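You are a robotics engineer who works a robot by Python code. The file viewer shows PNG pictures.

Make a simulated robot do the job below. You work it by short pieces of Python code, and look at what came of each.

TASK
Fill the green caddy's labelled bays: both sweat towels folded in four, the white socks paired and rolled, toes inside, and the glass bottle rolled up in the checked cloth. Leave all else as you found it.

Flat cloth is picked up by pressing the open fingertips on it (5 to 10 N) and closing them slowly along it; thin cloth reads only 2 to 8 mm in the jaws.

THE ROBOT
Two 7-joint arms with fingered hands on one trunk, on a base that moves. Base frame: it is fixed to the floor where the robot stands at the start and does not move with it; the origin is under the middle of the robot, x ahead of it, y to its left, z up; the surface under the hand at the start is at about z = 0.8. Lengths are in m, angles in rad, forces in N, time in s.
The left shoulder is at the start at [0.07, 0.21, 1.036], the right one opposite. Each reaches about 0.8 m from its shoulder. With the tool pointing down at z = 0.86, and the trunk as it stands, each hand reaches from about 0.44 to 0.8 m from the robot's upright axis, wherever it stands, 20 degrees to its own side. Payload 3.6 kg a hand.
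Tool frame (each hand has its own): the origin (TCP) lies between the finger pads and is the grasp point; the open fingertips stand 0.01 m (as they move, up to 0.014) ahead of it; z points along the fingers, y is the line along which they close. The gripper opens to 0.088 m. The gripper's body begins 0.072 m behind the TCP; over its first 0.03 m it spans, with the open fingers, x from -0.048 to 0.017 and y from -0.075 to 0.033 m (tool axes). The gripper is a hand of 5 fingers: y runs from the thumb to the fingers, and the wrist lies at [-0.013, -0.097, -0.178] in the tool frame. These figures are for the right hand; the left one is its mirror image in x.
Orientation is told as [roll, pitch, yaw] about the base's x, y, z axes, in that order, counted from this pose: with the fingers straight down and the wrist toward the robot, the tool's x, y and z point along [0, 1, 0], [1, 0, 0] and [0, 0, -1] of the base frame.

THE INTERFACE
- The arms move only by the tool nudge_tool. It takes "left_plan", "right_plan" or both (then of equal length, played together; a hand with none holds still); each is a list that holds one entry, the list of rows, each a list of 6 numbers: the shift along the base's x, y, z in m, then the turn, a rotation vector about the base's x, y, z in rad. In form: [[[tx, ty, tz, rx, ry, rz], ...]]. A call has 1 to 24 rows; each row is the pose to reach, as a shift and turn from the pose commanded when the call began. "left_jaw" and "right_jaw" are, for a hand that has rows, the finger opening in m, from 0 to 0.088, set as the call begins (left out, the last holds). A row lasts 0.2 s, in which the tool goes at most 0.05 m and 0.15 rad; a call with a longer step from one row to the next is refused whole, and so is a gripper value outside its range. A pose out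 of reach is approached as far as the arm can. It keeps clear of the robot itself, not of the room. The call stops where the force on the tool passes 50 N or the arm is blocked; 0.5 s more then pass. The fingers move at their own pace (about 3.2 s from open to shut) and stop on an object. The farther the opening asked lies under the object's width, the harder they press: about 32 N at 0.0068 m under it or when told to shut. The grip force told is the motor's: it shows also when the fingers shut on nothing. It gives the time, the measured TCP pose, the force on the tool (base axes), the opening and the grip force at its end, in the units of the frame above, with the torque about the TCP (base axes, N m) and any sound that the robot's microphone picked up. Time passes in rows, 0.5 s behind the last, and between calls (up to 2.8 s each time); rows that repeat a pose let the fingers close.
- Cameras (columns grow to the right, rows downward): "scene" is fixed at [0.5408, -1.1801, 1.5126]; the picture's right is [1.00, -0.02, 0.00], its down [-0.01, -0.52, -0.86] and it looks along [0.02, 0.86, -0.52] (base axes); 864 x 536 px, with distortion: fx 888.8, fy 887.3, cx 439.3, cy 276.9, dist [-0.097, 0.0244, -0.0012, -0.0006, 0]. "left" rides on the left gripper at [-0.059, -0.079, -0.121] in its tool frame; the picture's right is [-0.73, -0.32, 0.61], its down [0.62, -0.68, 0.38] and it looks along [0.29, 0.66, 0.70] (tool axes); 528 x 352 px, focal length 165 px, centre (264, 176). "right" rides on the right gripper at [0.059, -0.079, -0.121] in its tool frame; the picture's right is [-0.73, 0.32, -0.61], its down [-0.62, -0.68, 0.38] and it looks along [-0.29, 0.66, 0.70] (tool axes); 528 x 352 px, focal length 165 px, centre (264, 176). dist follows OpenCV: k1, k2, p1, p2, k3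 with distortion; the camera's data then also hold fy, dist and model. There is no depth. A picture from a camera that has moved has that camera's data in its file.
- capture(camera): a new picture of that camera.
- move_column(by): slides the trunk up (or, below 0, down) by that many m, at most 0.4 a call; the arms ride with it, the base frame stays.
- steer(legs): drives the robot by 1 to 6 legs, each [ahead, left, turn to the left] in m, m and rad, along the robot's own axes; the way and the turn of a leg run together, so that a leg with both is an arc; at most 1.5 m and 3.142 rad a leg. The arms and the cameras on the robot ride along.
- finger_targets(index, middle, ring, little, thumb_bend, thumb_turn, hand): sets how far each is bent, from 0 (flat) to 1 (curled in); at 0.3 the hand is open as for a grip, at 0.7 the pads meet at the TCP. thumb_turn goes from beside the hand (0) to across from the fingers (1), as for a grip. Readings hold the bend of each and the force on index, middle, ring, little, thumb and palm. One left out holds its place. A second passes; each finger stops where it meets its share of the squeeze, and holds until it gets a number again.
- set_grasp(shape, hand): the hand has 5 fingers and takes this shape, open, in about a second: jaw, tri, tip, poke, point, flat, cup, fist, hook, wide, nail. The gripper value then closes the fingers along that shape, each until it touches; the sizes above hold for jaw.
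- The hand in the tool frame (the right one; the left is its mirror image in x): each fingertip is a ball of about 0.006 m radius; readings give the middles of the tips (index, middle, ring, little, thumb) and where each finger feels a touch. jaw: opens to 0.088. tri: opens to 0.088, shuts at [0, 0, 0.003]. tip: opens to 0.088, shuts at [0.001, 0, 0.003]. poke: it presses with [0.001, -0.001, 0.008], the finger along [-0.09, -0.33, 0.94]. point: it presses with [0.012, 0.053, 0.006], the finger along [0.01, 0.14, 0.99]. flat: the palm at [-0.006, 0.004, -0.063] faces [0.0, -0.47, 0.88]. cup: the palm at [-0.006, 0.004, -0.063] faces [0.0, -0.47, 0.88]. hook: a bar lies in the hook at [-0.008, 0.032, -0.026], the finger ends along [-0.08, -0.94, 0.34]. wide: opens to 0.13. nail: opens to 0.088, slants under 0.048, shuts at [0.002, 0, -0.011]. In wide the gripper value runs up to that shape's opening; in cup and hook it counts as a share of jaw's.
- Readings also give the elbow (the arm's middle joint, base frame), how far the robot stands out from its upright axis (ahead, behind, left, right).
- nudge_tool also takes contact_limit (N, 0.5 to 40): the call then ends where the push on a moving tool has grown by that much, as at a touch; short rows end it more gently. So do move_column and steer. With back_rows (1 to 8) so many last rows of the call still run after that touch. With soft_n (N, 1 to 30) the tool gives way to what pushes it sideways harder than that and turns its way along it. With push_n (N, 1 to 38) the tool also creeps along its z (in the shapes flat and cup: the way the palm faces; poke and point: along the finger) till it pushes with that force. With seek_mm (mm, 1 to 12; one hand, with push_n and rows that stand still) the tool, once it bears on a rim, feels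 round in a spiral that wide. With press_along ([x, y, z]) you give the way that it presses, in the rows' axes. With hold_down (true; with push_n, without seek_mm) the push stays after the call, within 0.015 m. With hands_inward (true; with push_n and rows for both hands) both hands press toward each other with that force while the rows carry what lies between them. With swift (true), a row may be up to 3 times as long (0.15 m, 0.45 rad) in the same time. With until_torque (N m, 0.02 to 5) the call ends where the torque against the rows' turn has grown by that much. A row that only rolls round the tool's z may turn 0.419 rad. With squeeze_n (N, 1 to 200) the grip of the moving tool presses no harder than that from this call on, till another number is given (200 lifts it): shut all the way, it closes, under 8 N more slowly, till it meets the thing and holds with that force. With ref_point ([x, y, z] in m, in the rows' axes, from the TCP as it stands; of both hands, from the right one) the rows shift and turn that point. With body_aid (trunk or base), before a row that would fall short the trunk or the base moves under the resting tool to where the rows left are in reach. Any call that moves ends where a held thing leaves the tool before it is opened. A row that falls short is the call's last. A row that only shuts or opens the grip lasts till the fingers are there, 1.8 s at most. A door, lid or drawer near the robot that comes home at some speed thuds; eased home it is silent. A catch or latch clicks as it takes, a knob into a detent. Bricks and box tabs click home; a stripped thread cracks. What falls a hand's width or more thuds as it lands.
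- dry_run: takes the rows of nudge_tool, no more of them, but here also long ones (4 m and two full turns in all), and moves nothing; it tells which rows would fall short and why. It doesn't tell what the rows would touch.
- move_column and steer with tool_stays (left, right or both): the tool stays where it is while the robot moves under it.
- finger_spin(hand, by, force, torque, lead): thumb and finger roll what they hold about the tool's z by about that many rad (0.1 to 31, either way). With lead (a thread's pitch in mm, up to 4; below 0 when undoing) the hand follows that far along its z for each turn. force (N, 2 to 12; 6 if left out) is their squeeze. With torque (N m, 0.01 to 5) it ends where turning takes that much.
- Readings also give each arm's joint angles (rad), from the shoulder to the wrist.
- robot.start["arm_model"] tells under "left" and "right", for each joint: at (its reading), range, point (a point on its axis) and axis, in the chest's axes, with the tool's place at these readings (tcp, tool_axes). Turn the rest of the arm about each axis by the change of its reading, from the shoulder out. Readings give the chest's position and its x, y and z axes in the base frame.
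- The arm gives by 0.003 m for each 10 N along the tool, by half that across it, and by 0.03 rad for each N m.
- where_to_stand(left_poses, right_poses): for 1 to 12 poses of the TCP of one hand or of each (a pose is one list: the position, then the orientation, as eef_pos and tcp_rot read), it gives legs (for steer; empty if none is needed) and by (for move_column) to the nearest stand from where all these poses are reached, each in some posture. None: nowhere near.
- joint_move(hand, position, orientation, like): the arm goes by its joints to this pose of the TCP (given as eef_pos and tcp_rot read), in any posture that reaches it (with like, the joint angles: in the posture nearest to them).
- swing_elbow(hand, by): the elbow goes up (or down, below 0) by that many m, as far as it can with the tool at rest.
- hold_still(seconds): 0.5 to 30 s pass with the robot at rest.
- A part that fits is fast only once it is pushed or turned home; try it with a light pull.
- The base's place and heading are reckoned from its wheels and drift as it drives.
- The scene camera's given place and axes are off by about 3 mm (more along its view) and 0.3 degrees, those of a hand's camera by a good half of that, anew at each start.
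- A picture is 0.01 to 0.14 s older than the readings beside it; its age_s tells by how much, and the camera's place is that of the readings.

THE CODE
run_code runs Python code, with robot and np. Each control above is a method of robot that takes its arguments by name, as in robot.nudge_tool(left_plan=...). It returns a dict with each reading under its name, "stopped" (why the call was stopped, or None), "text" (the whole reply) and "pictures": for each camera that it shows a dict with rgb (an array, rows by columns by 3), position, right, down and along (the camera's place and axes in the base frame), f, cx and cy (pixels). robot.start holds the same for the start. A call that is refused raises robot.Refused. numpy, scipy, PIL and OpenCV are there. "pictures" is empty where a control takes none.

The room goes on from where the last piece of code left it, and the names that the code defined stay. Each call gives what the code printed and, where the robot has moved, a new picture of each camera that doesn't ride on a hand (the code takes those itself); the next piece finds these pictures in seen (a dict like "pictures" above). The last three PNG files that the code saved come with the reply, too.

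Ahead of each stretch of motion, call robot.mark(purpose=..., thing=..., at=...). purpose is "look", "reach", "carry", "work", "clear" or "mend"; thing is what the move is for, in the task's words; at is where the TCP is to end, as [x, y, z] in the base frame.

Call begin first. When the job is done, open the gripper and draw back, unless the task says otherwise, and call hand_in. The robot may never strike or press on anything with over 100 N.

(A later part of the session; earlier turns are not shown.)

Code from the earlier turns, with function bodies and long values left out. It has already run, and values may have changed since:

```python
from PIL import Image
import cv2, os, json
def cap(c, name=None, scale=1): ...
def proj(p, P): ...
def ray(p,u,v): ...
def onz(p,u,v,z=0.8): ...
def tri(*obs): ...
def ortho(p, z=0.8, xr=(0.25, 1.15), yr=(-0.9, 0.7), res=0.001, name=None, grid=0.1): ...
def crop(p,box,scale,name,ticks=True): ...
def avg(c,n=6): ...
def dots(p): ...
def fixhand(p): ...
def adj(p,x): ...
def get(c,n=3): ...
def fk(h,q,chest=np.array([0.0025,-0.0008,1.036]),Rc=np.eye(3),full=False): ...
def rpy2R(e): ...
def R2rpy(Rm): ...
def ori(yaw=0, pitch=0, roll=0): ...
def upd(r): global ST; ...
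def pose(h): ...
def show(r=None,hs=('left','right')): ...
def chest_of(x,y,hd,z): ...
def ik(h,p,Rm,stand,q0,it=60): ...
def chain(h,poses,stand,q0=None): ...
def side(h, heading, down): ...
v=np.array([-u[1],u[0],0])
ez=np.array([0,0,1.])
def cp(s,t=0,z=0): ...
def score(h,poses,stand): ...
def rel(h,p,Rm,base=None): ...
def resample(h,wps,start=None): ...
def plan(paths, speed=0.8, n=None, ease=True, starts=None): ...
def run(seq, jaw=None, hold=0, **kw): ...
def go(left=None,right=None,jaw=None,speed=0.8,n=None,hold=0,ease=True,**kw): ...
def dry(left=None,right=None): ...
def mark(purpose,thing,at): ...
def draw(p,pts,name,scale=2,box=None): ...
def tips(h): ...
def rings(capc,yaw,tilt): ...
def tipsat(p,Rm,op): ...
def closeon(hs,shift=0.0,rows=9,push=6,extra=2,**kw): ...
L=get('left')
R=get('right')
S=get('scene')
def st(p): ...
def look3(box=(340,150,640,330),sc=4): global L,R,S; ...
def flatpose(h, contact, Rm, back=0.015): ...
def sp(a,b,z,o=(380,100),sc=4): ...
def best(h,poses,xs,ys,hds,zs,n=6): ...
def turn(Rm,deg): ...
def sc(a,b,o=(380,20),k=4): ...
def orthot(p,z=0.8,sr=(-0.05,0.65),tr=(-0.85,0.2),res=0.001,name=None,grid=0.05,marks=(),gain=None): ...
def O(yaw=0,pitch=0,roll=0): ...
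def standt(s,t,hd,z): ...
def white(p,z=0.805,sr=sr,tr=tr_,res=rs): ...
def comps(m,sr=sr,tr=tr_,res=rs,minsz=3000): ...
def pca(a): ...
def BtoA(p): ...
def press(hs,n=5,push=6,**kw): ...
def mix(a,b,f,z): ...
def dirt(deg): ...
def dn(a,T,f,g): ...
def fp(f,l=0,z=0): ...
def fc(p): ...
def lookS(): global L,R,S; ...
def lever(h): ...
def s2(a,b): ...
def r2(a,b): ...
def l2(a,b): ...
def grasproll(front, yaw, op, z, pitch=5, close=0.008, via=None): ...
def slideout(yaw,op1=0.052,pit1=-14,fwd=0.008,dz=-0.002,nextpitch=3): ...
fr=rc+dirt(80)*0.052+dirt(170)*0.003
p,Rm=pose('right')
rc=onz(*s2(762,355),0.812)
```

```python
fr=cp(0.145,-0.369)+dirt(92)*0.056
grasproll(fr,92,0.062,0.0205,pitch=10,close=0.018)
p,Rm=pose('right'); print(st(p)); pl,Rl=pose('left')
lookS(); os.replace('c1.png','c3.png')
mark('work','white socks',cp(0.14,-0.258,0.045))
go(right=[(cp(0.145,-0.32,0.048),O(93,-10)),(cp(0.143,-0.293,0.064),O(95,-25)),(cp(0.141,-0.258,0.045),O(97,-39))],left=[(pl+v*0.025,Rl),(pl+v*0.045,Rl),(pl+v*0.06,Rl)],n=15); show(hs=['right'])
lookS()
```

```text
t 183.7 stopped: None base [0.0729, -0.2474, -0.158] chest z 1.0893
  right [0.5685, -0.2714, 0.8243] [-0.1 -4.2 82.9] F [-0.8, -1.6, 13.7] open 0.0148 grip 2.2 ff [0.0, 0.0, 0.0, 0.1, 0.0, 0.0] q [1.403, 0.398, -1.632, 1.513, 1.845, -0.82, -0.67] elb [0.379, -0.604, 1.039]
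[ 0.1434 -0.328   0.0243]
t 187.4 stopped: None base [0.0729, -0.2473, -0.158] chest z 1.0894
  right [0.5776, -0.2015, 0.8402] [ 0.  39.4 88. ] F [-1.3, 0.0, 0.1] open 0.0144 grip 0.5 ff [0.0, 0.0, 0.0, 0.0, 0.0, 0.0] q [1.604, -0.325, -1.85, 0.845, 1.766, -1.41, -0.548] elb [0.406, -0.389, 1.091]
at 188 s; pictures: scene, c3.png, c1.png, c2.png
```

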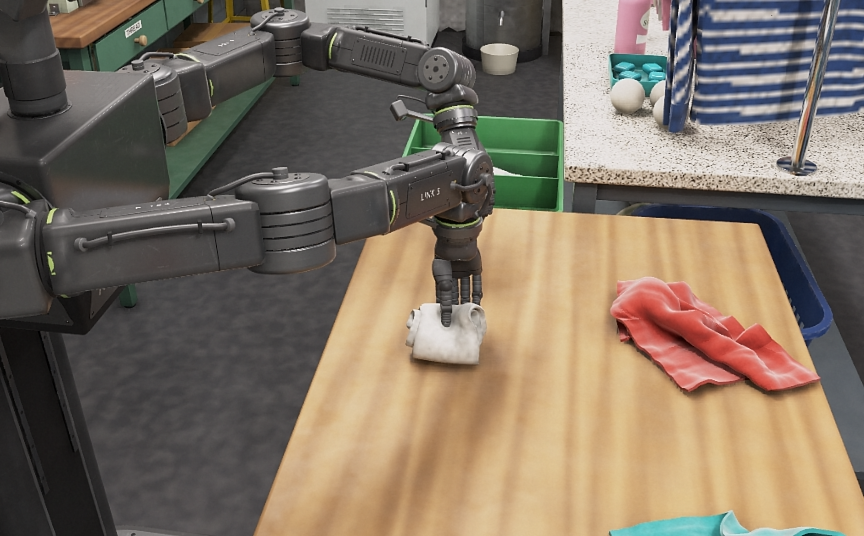

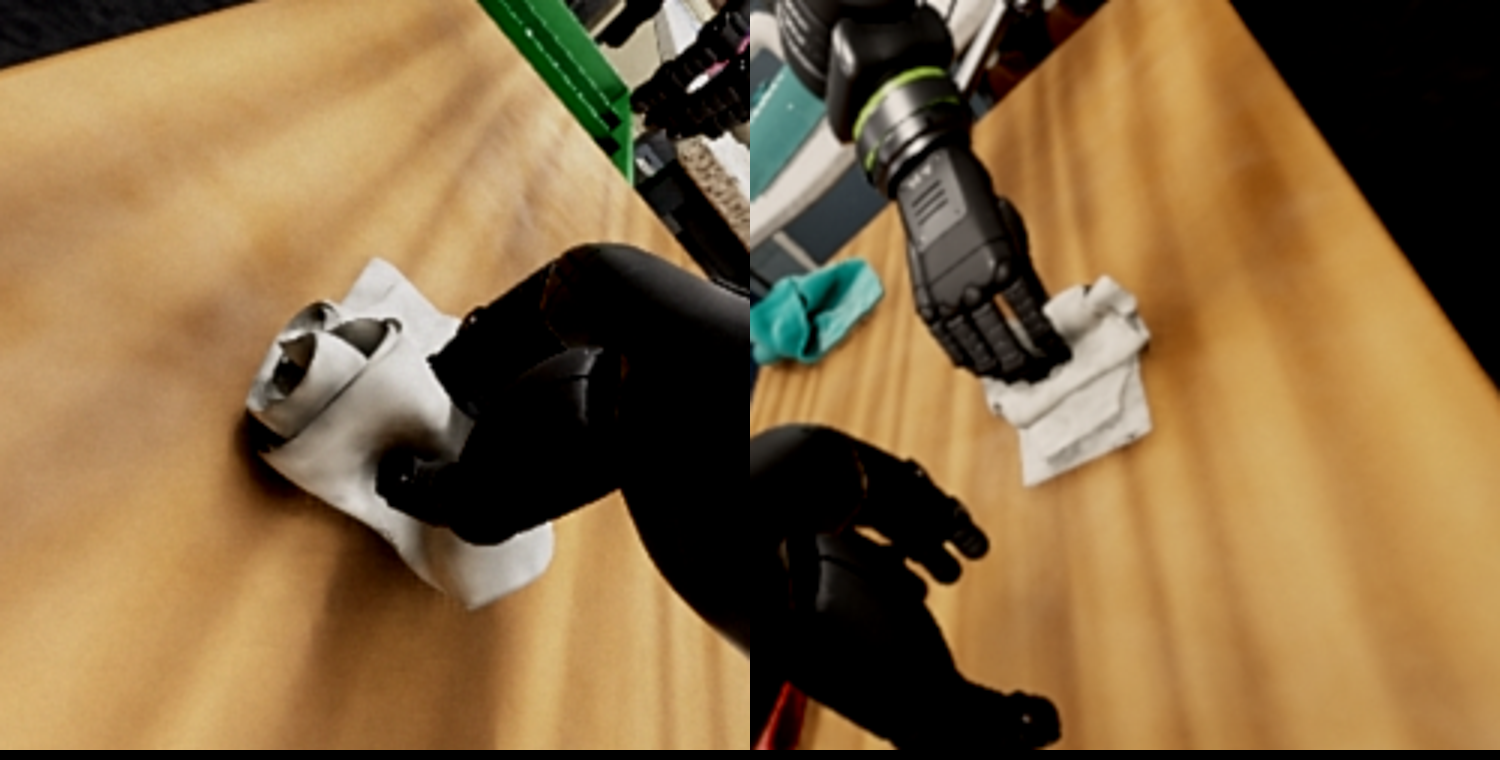

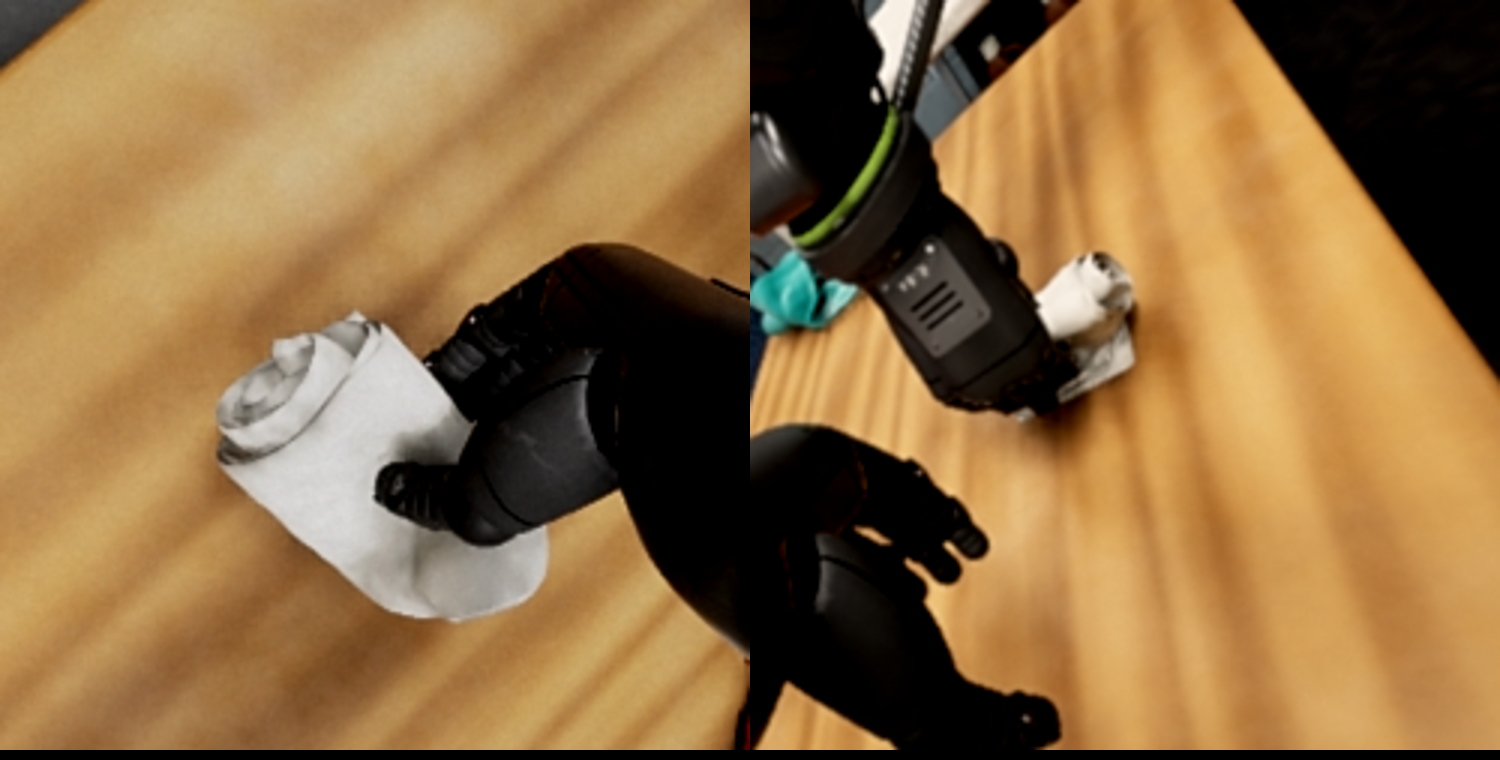

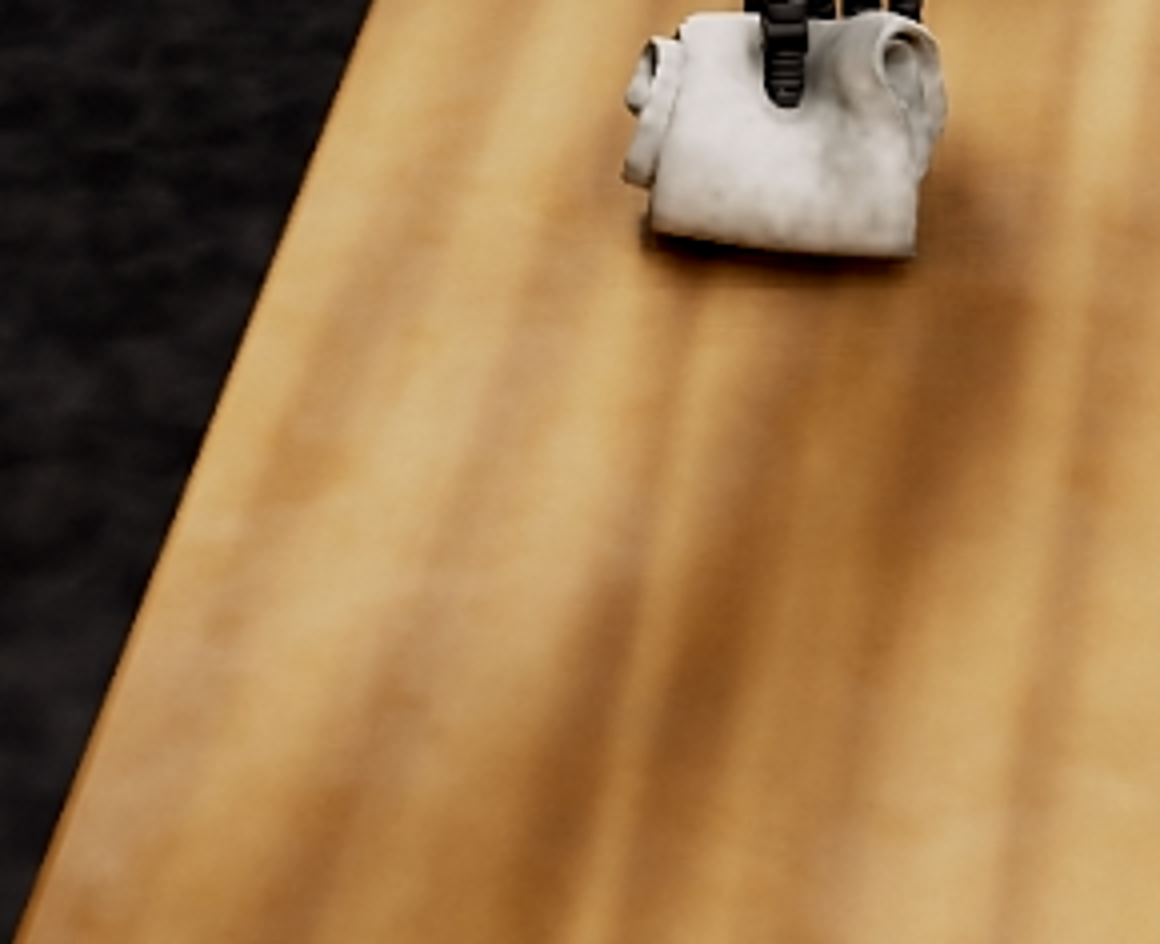

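```python
slideout(97,op1=0.056,fwd=0.014,dz=-0.003)
p,Rm=pose('right')
lookS(); os.replace('c1.png','c3.png')
mark('clear','white socks',cp(0.17,-0.52,0.16))
go(right=[(p+ez*0.025-v*0.06,O(85,3)),(cp(0.17,-0.52,0.16),O(25,0))],speed=0.9); show()
lookS()
```

```text
t 191.3 stopped: None base [0.0729, -0.2473, -0.158] chest z 1.0892
  right [0.5791, -0.1679, 0.8847] [-0.5 -3.1 88. ] F [0.4, 0.4, -0.2] open 0.0557 grip 0.0 ff [0.0, 0.0, 0.0, 0.0, 0.0, 0.0] q [1.454, 0.084, -1.501, 1.29, 1.806, -0.984, -0.606] elb [0.411, -0.512, 1.055]
t 195.0 stopped: None base [0.0729, -0.2473, -0.158] chest z 1.0887
  left [0.6001, -0.0092, 0.9051] [  0.3  -0.4 -73.9] F [-0.4, -0.1, -0.1] open 0.05 grip 0.0 ff [0.0, 0.0, 0.1, 0.0, 0.0, 0.1] q [1.644, 1.335, -1.674, 1.742, 2.054, -1.061, -0.857] elb [0.32, 0.22, 1.093]
  right [0.5643, -0.4662, 0.9598] [ 0.2 -0.2 16. ] F [0.0, 0.1, 0.3] open 0.0557 grip 0.1 ff [0.1, 0.1, 0.1, 0.0, 0.1, 0.0] q [1.765, 0.918, -1.642, 2.014, 1.285, -1.089, 0.757] elb [0.275, -0.7229, 1.127]
at 195 s; pictures: scene, c3.png, c1.png, c2.png
```

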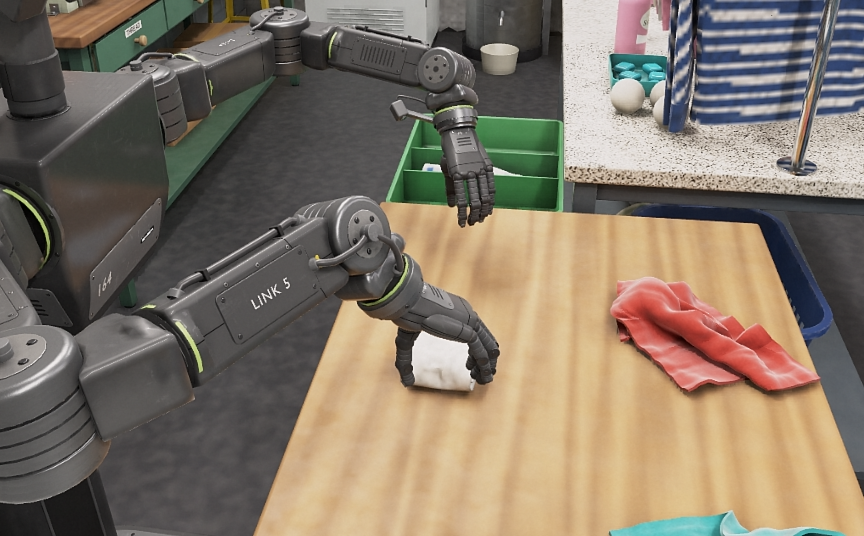

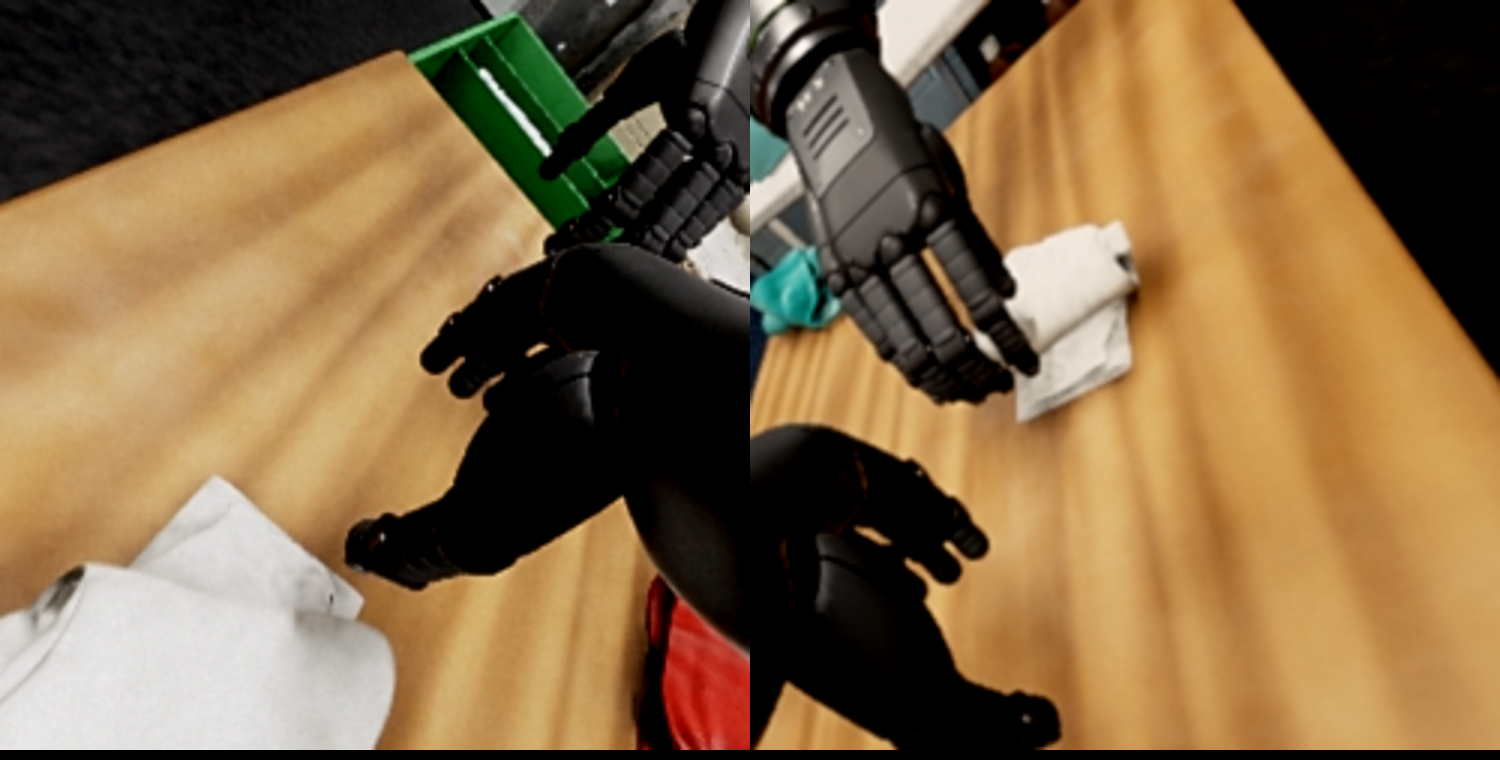

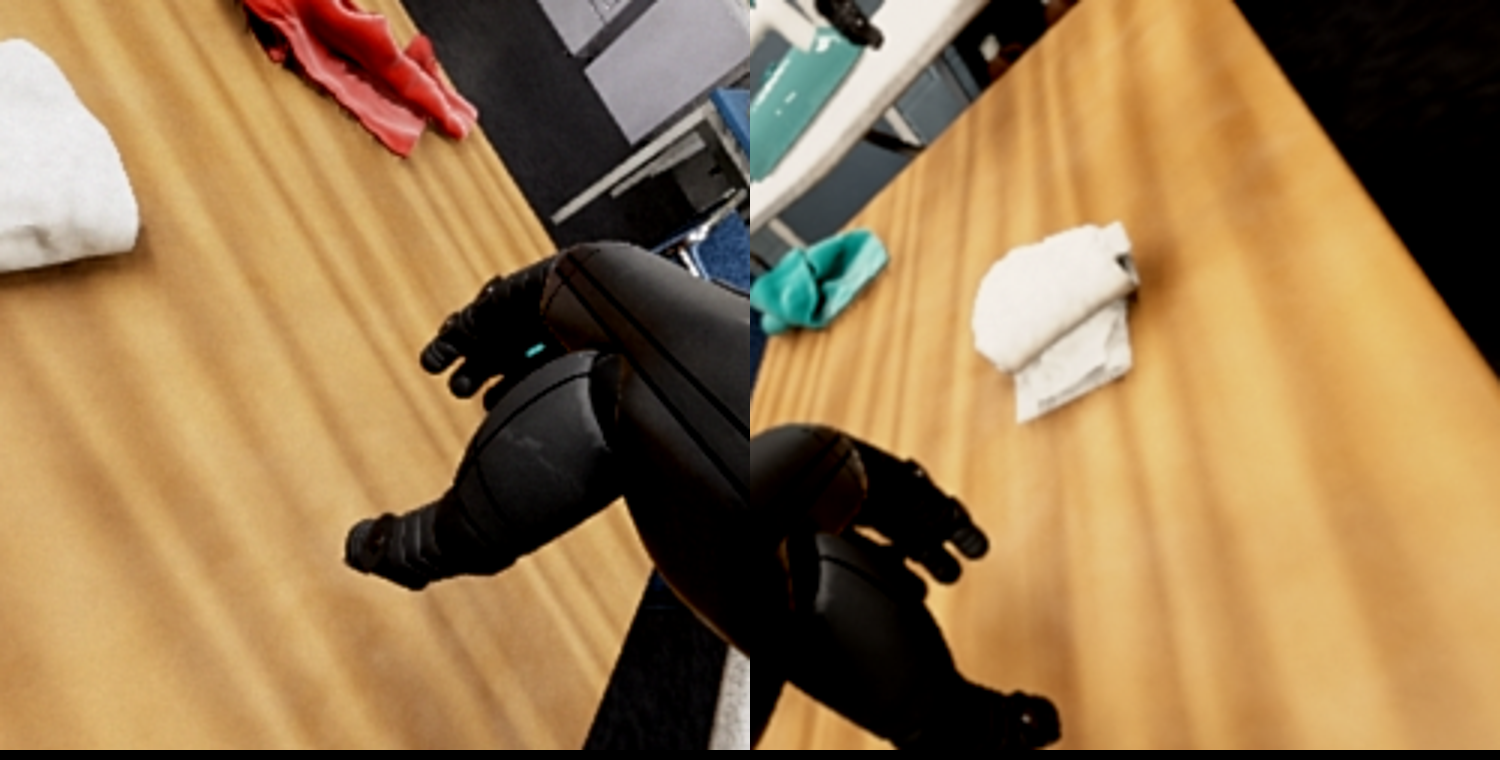

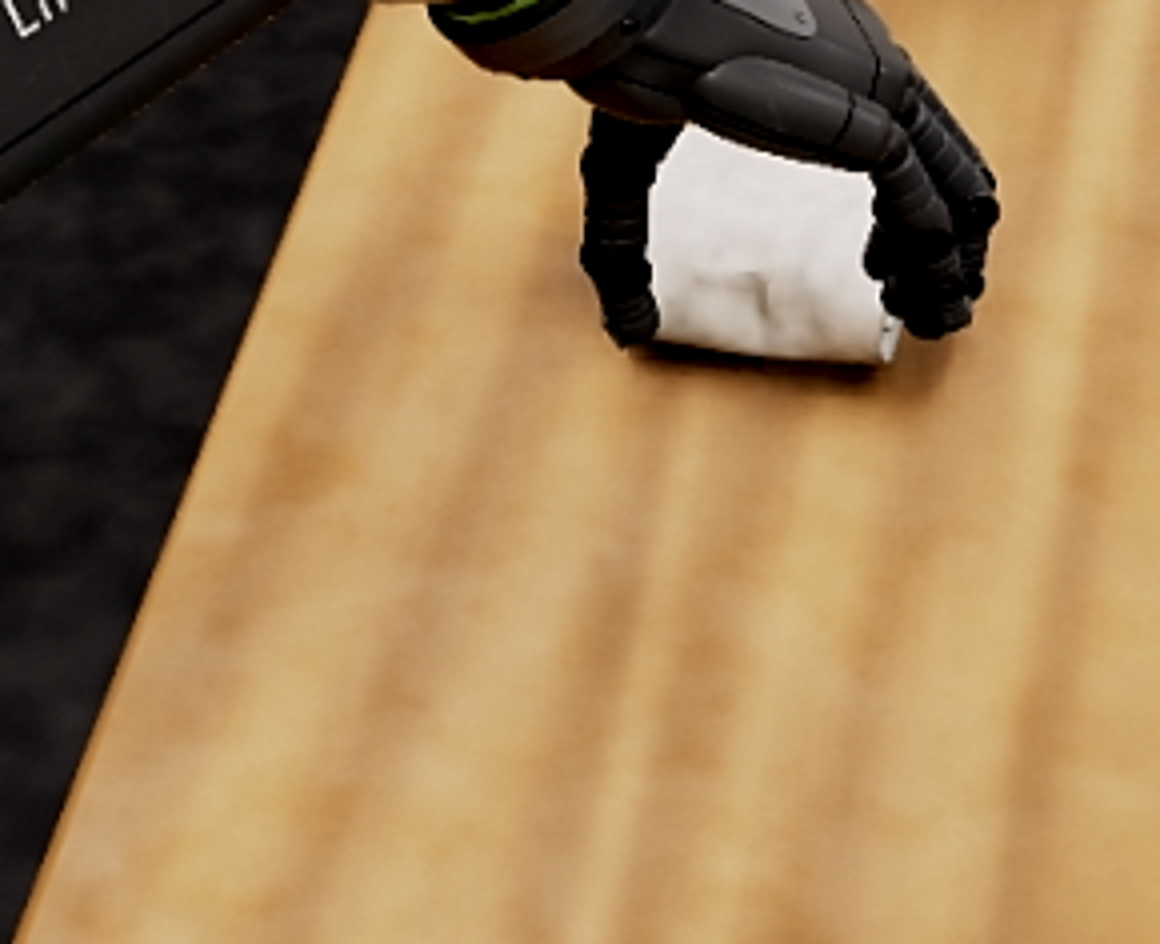

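```python
print('rear',st(onz(*s2(770,338),0.812)),st(onz(*s2(885,350),0.812)))
print('cuff',st(onz(*l2(1018,422),0.803)),st(onz(*l2(1130,368),0.803)),'front',st(onz(*l2(1065,330),0.815)))
orthot(L,0.82,(0.03,0.3),(-0.5,-0.14),0.0004,'c1.png',0.05,gain=(100,255)); orthot(R,0.82,(0.03,0.3),(-0.5,-0.14),0.0004,'c2.png',0.05,gain=(100,255))
dry(left=[(cp(0.14,-0.335,0.08),O(-88,-10)),(cp(0.14,-0.335,0.02),O(-88,-10)),(cp(0.14,-0.28,0.07),O(-88,10)),(cp(0.14,-0.21,0.04),O(-88,30))])
```

```text
rear [ 0.1504 -0.3616  0.012 ] [ 0.1868 -0.3627  0.012 ]
cuff [ 0.1845 -0.2383  0.003 ] [ 0.1062 -0.2391  0.003 ] front [ 0.1389 -0.2835  0.015 ]
every row is in reach
at 195 s; pictures: scene, c1.png, c2.png
```

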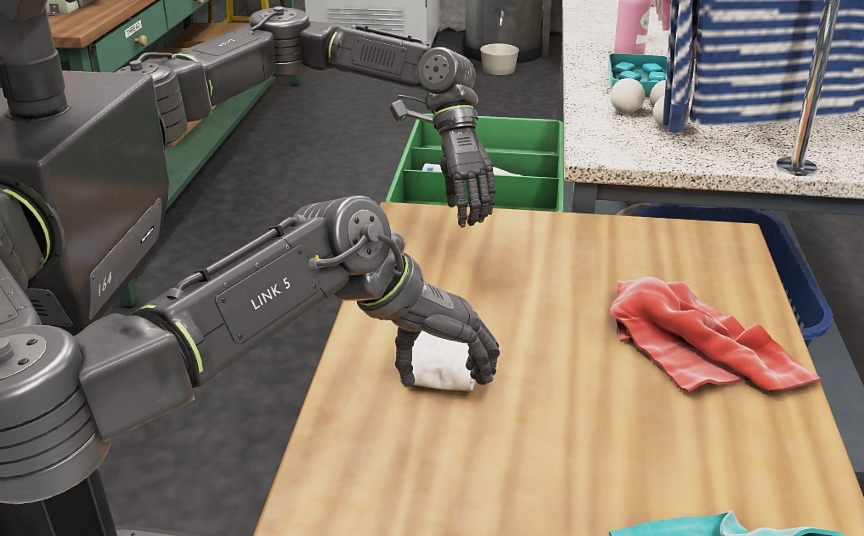

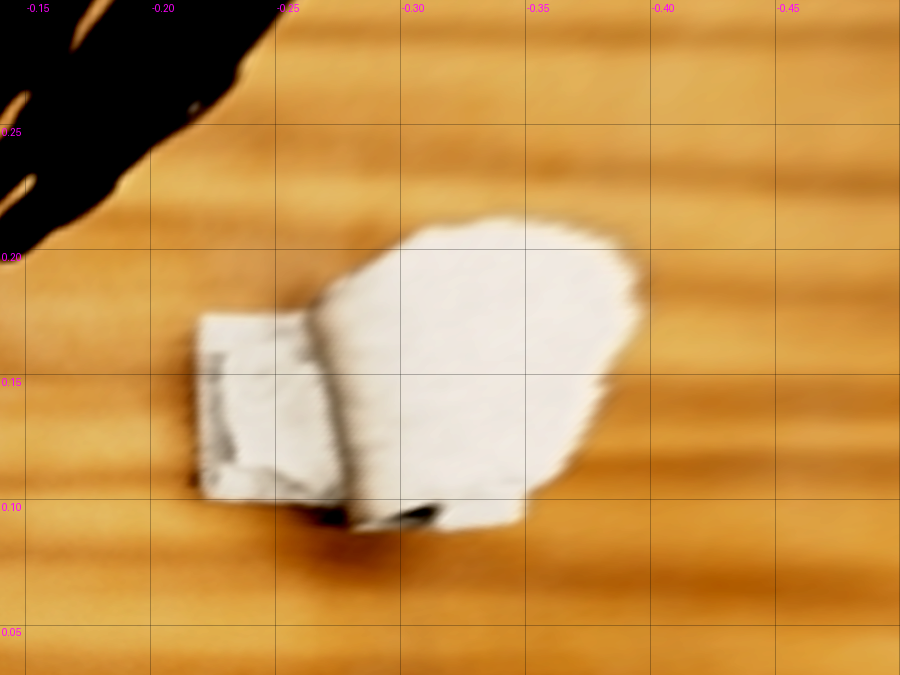

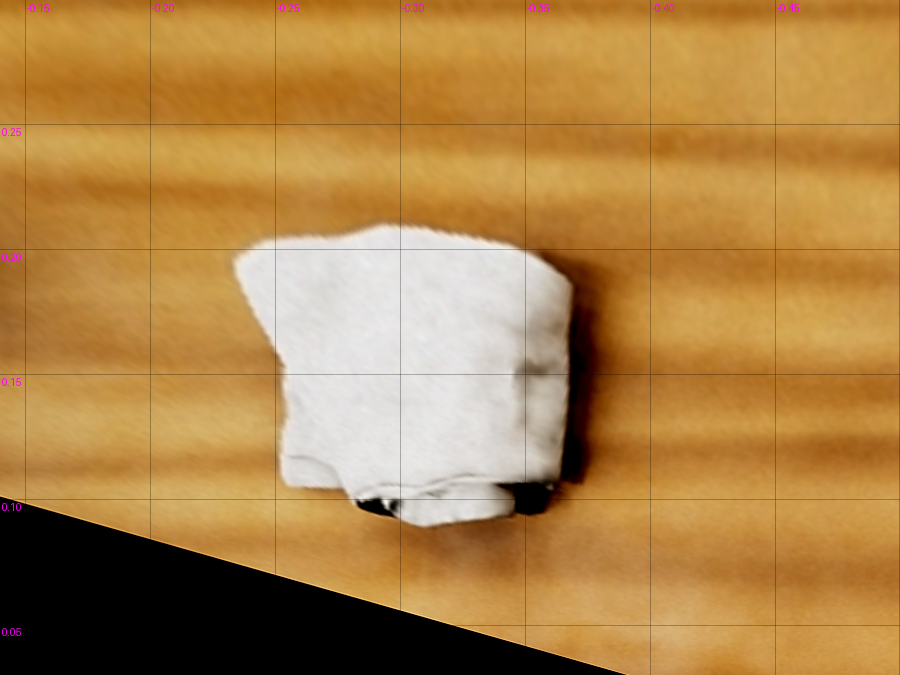

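```python
P=cp(0.141,-0.350,0.0215); Rq=O(-88,-13)
mark('mend','white socks',P)
go(left=[(cp(0.141,-0.25,0.095),O(-80,-5)),(P+ez*0.05,Rq),(P,Rq)],jaw={'left':0.052},speed=0.8); show(hs=['left'])
n=7
run({'left':[(P+v*0.016*min(1,(i+1)/n),O(-88,-13+3*min(1,(i+1)/n))) for i in range(n+1)]},jaw={'left':0.018}); show(hs=['left'])
def lookS2():
    global L,R,S
    L=get('left');R=get('right');S=get('scene')
    im=Image.new('RGB',(1500,760))
    def g(a): return Image.fromarray(np.clip((a.astype(float)-60)*255/195,0,255).astype(np.uint8))
    im.paste(g(R['rgb'][0:250,0:250]).resize((750,750),Image.BICUBIC),(0,0)); im.paste(g(L['rgb'][80:330,170:420]).resize((750,750),Image.BICUBIC),(750,0)); im.save('c1.png')
    g(S['rgb'][230:430,340:560]).resize((880,800),Image.BICUBIC).save('c2.png')
lookS2()
```

```text
t 198.6 stopped: None base [0.0729, -0.2474, -0.158] chest z 1.088
  left [0.5627, -0.2922, 0.8223] [ -0.3  12.9 -96.8] F [0.3, -1.2, 2.2] open 0.0513 grip 0.1 ff [0.0, 0.0, 0.0, 0.0, 0.0, 0.1] q [1.569, 0.51, -1.785, 1.637, 1.749, -0.974, -0.476] elb [0.473, 0.027, 1.081]
t 200.8 stopped: None base [0.0729, -0.2474, -0.158] chest z 1.0882
  left [0.5654, -0.2776, 0.8223] [  0.1  10.  -97.2] F [-0.2, -2.9, 4.2] open 0.0103 grip 1.2 ff [0.0, 0.0, 0.0, 0.0, 0.0, 0.0] q [1.559, 0.578, -1.78, 1.665, 1.78, -0.937, -0.548] elb [0.467, 0.047, 1.079]
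at 201 s; pictures: scene, c1.png, c2.png
```

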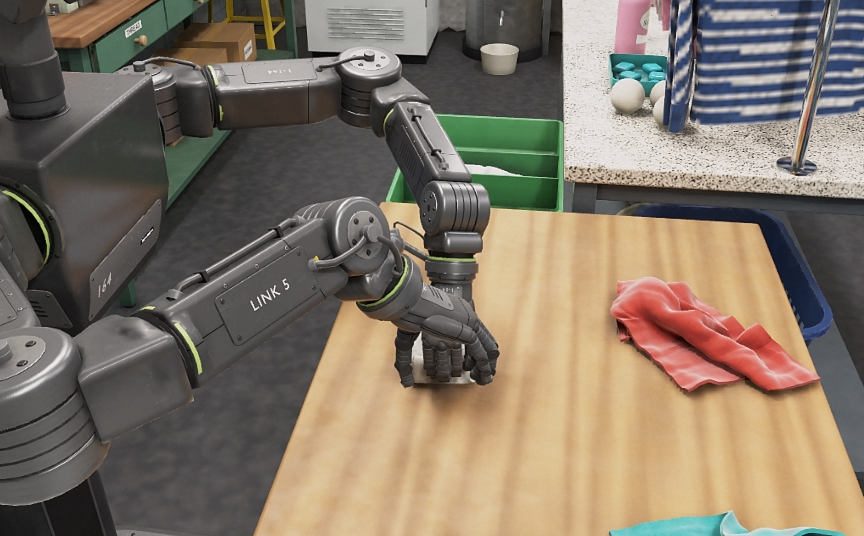

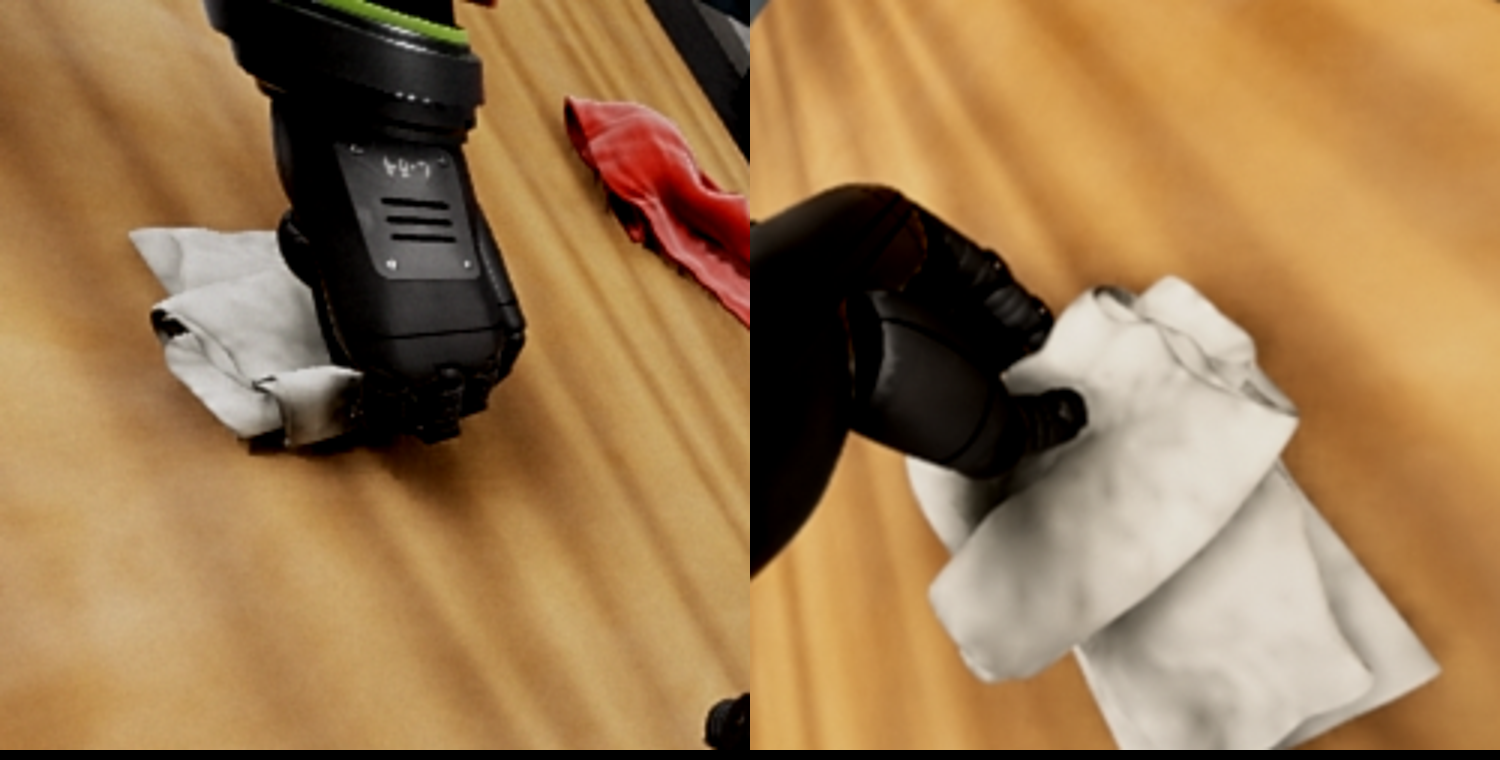

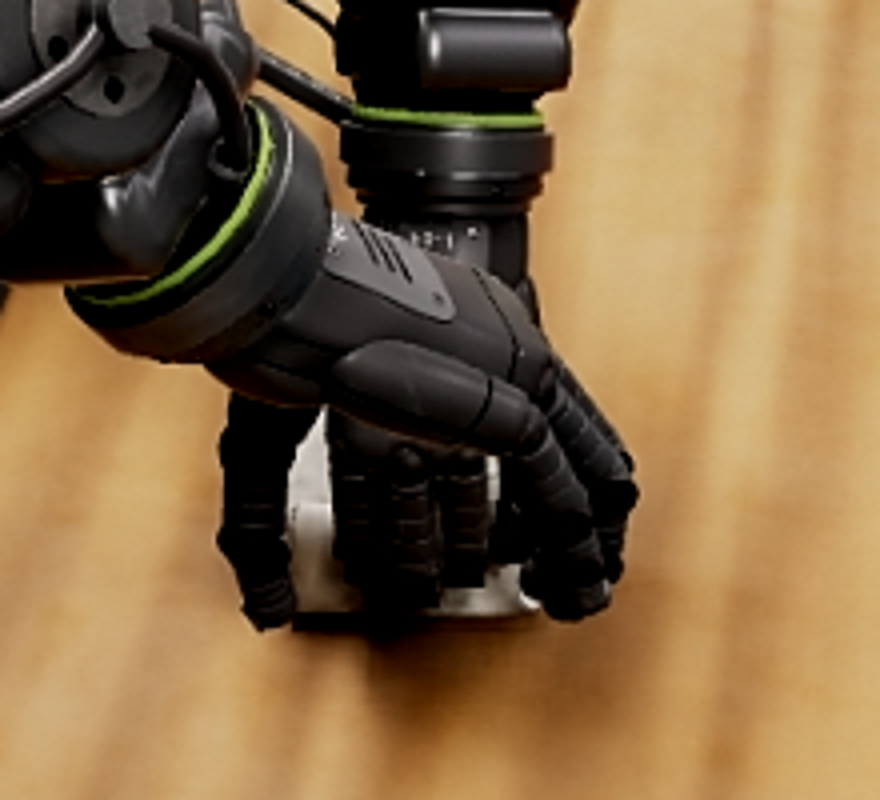

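```python
mark('work','white socks',cp(0.141,-0.212,0.04))
go(left=[(cp(0.141,-0.322,0.052),O(-88,-2)),(cp(0.141,-0.285,0.076),O(-88,10)),(cp(0.141,-0.24,0.064),O(-88,22)),(cp(0.141,-0.212,0.04),O(-88,30))],n=17); show(hs=['left'])
lookS2()
```

```text
t 205.7 stopped: None base [0.0729, -0.2473, -0.158] chest z 1.0893
  left [0.5843, -0.1556, 0.8388] [  0.2 -30.1 -97. ] F [-1.5, -0.1, 0.7] open 0.0034 grip 0.4 ff [0.0, 0.0, 0.0, 0.0, 0.0, 0.0] q [1.068, 1.037, -1.323, 1.552, 2.539, -0.991, -1.55] elb [0.374, 0.169, 1.009]
at 206 s; pictures: scene, c1.png, c2.png
```

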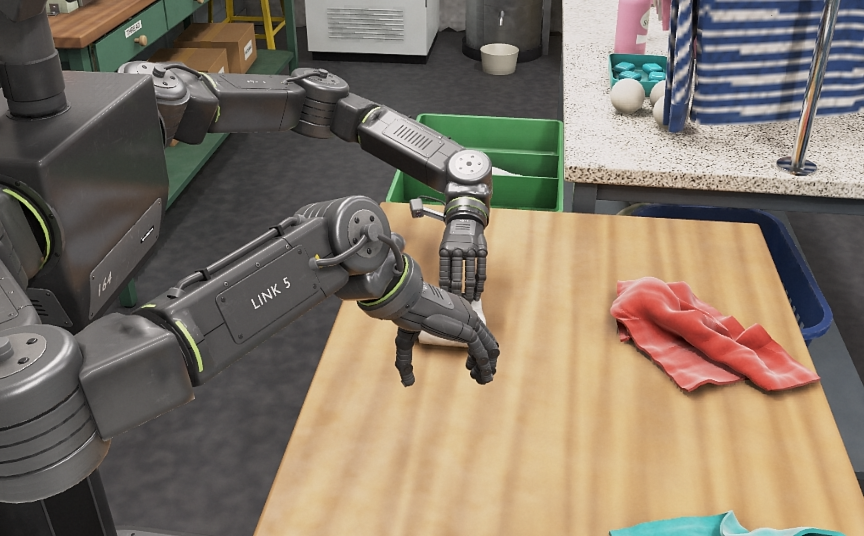

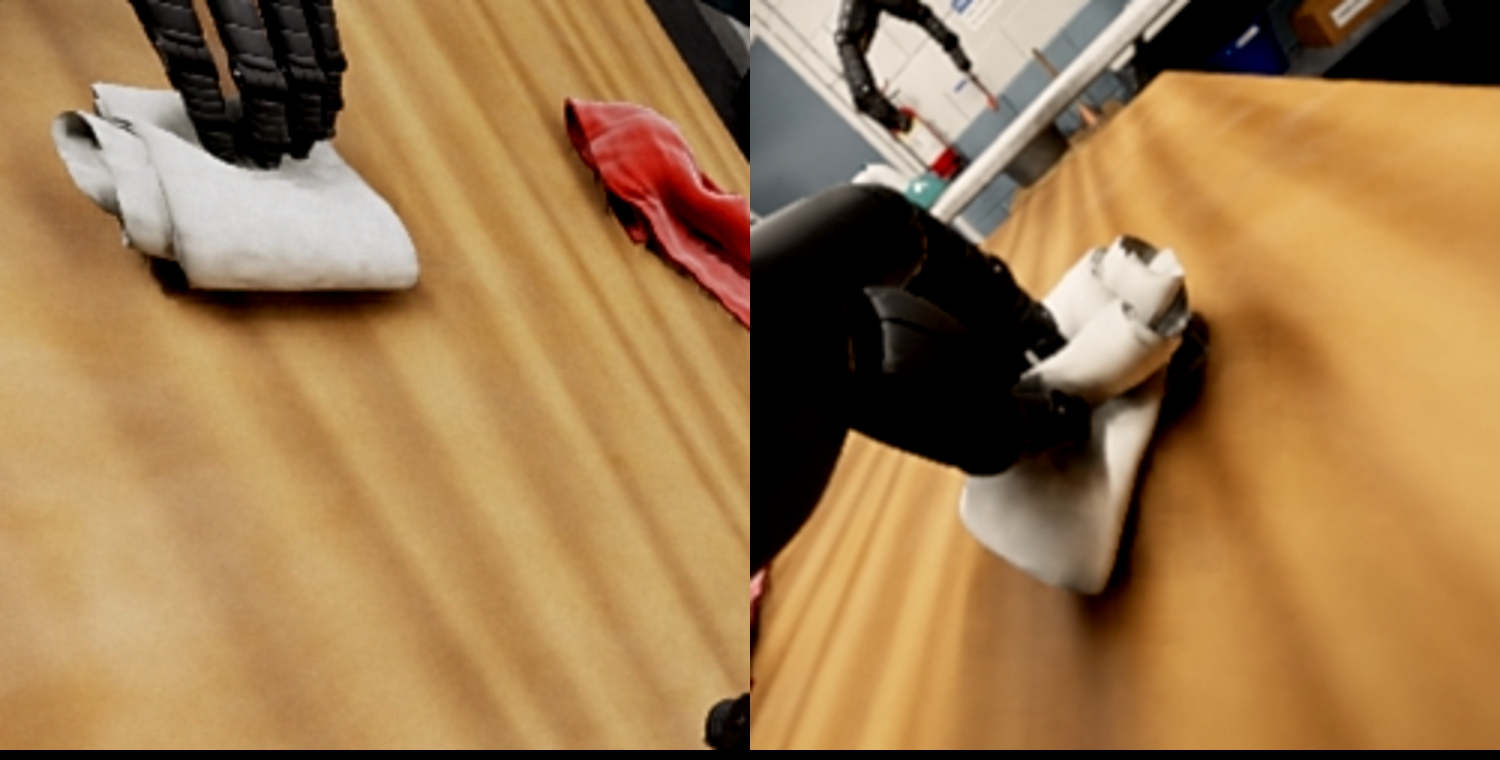

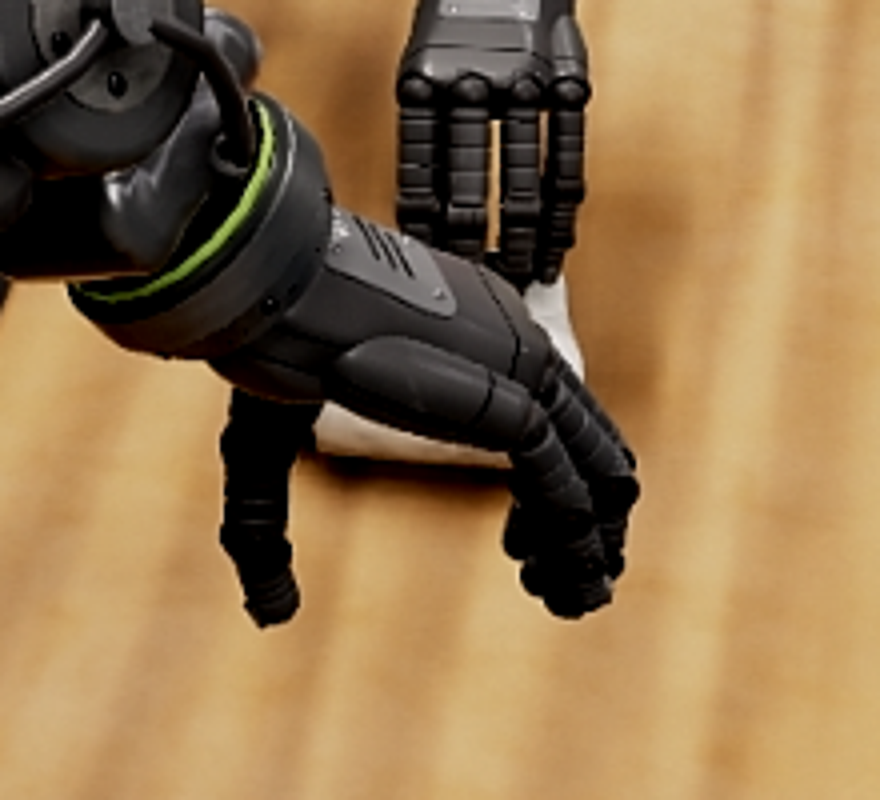

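```python
crop(dict(L,rgb=np.clip((L['rgb'].astype(float)/255)**1.0*255,0,255).astype(np.uint8)),(225,140,345,290),7,'c1.png'); crop(R,(5,15,155,115),8,'c2.png')
print([st(t) for t in tips('left')], st(L['position']), st(R['position']))
def r3(a,b): return (R,a/3-.5,b/3-.5)
def l3(a,b): return (L,170+(a-750)/3-.5,80+b/3-.5)
print('rear',st(onz(*r3(300,280),0.81)),st(onz(*r3(415,275),0.81)))
for z in (0.803,0.815,0.83): print(z,st(onz(*l3(1095,590),z)),st(onz(*l3(965,510),z)),st(onz(*l3(1160,380),z)))
```

```text
[array([ 0.1356, -0.2187,  0.0393]), array([ 0.1501, -0.2176,  0.0375]), array([ 0.1653, -0.2098,  0.0386]), array([ 0.1761, -0.2067,  0.0475]), array([ 0.1405, -0.2022,  0.029 ])] [ 0.078  -0.0841  0.1027] [ 0.0733 -0.502   0.281 ]
rear [ 0.1475 -0.2652  0.01  ] [ 0.199  -0.2614  0.01  ]
0.803 [ 0.1563 -0.1696  0.003 ] [ 0.2224 -0.2325  0.003 ] [ 0.1213 -0.2304  0.003 ]
0.815 [ 0.1469 -0.1593  0.015 ] [ 0.205  -0.2146  0.015 ] [ 0.1161 -0.2128  0.015 ]
0.83 [ 0.1351 -0.1464  0.03  ] [ 0.1833 -0.1923  0.03  ] [ 0.1096 -0.1908  0.03  ]
at 206 s; pictures: c1.png, c2.png
```

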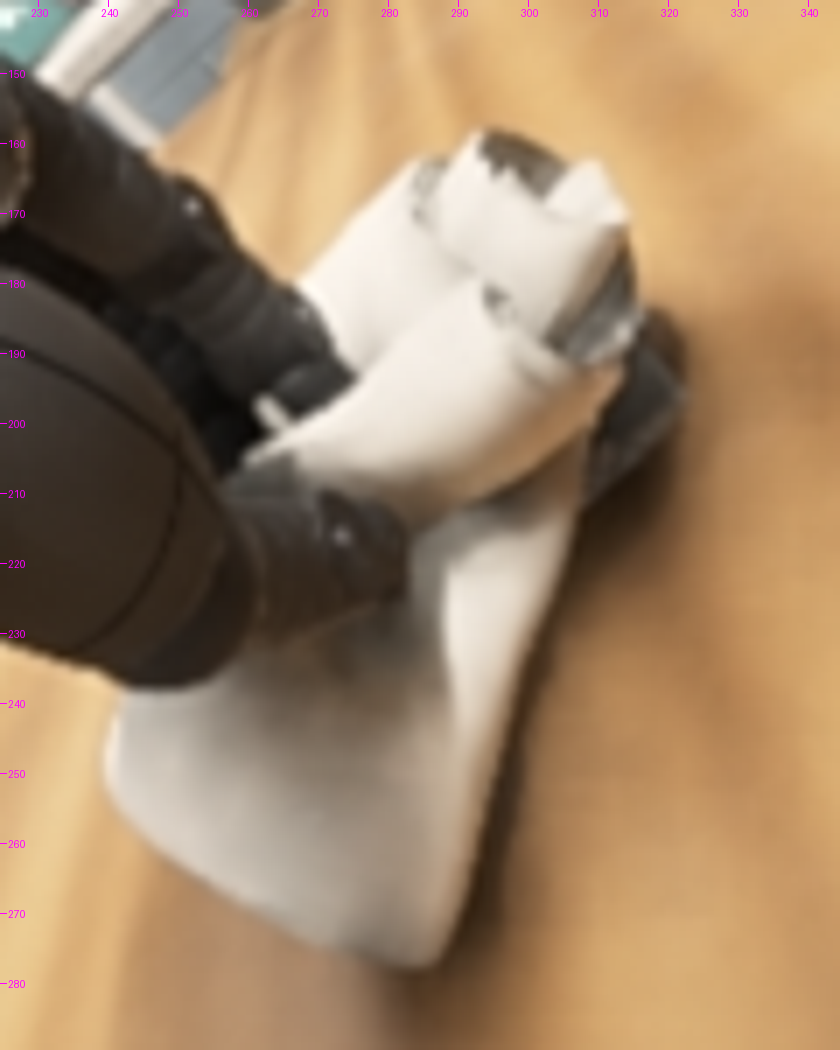

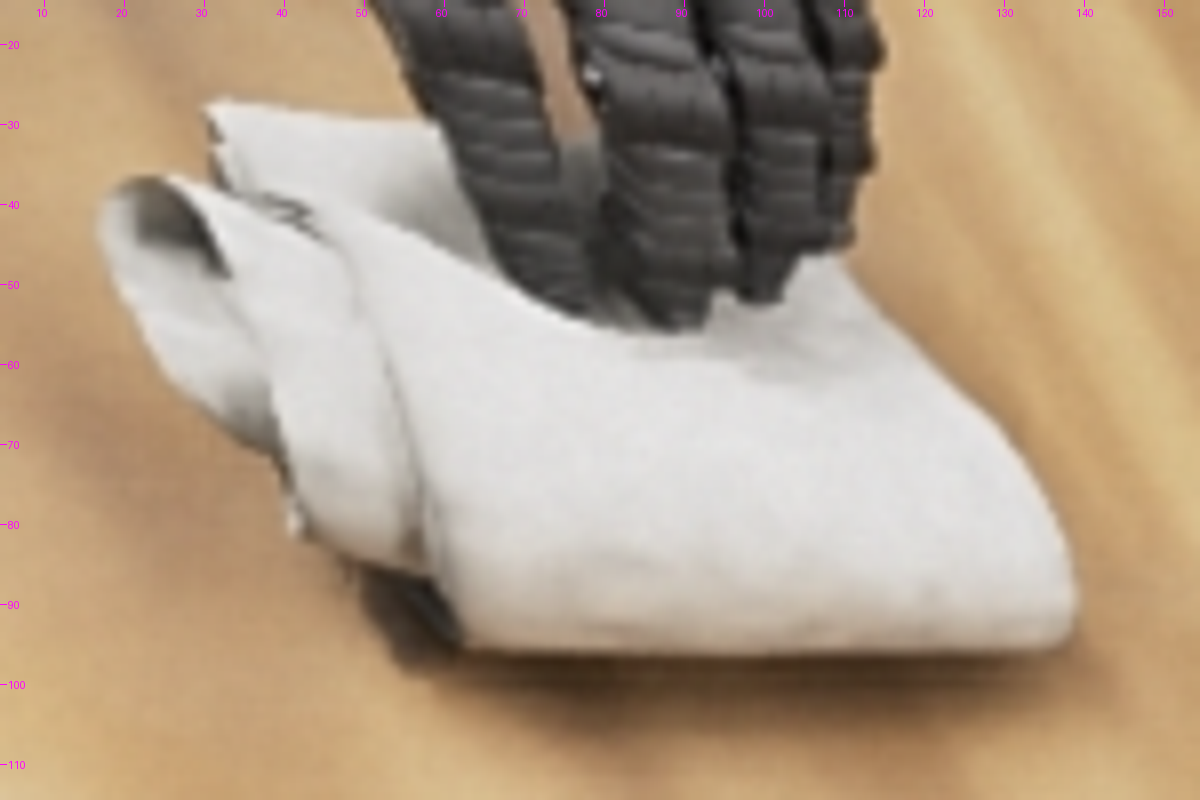

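```python
p,Rm=pose('left'); F0=tips('left')[1].copy(); F0=p+Rm@np.array([0,0.008,0.003]); op0=0.004; op1=0.05; n=9; seq=[]
for i in range(1,n+2):
    a=min(1,i/n); op=op0+(op1-op0)*a; F=F0+(v*0.018-ez*0.003)*a
    Rq=O(-88,30-22*a); seq.append((F-Rq@np.array([0,op/2+0.006,0.003]),Rq))
mark('clear','white socks',seq[-1][0]+ez*0.05)
run({'left':seq},jaw={'left':op1})
p,Rm=pose('left')
go(left=[(p+ez*0.025+v*0.004,Rm),(p+ez*0.06,O(-88,0))],jaw={'left':0.088},speed=0.5); show(hs=['left'])
L=get('left');R=get('right');S=get('scene')
crop(L,(215,100,395,290),5,'c1.png'); crop(R,(0,0,150,100),8,'c2.png'); crop(S,(380,250,530,380),7,'c3.png')
```

```text
t 209.3 stopped: None base [0.0729, -0.2473, -0.158] chest z 1.0883
  left [0.5902, -0.1155, 0.8956] [ -0.2   0.3 -96.9] F [0.1, -0.7, -0.4] open 0.0827 grip 0.1 ff [0.1, 0.0, 0.0, 0.0, 0.0, 0.1] q [1.477, 1.052, -1.485, 1.702, 2.046, -1.19, -0.984] elb [0.39, 0.169, 1.074]
at 209 s; pictures: scene, c1.png, c2.png, c3.png
```

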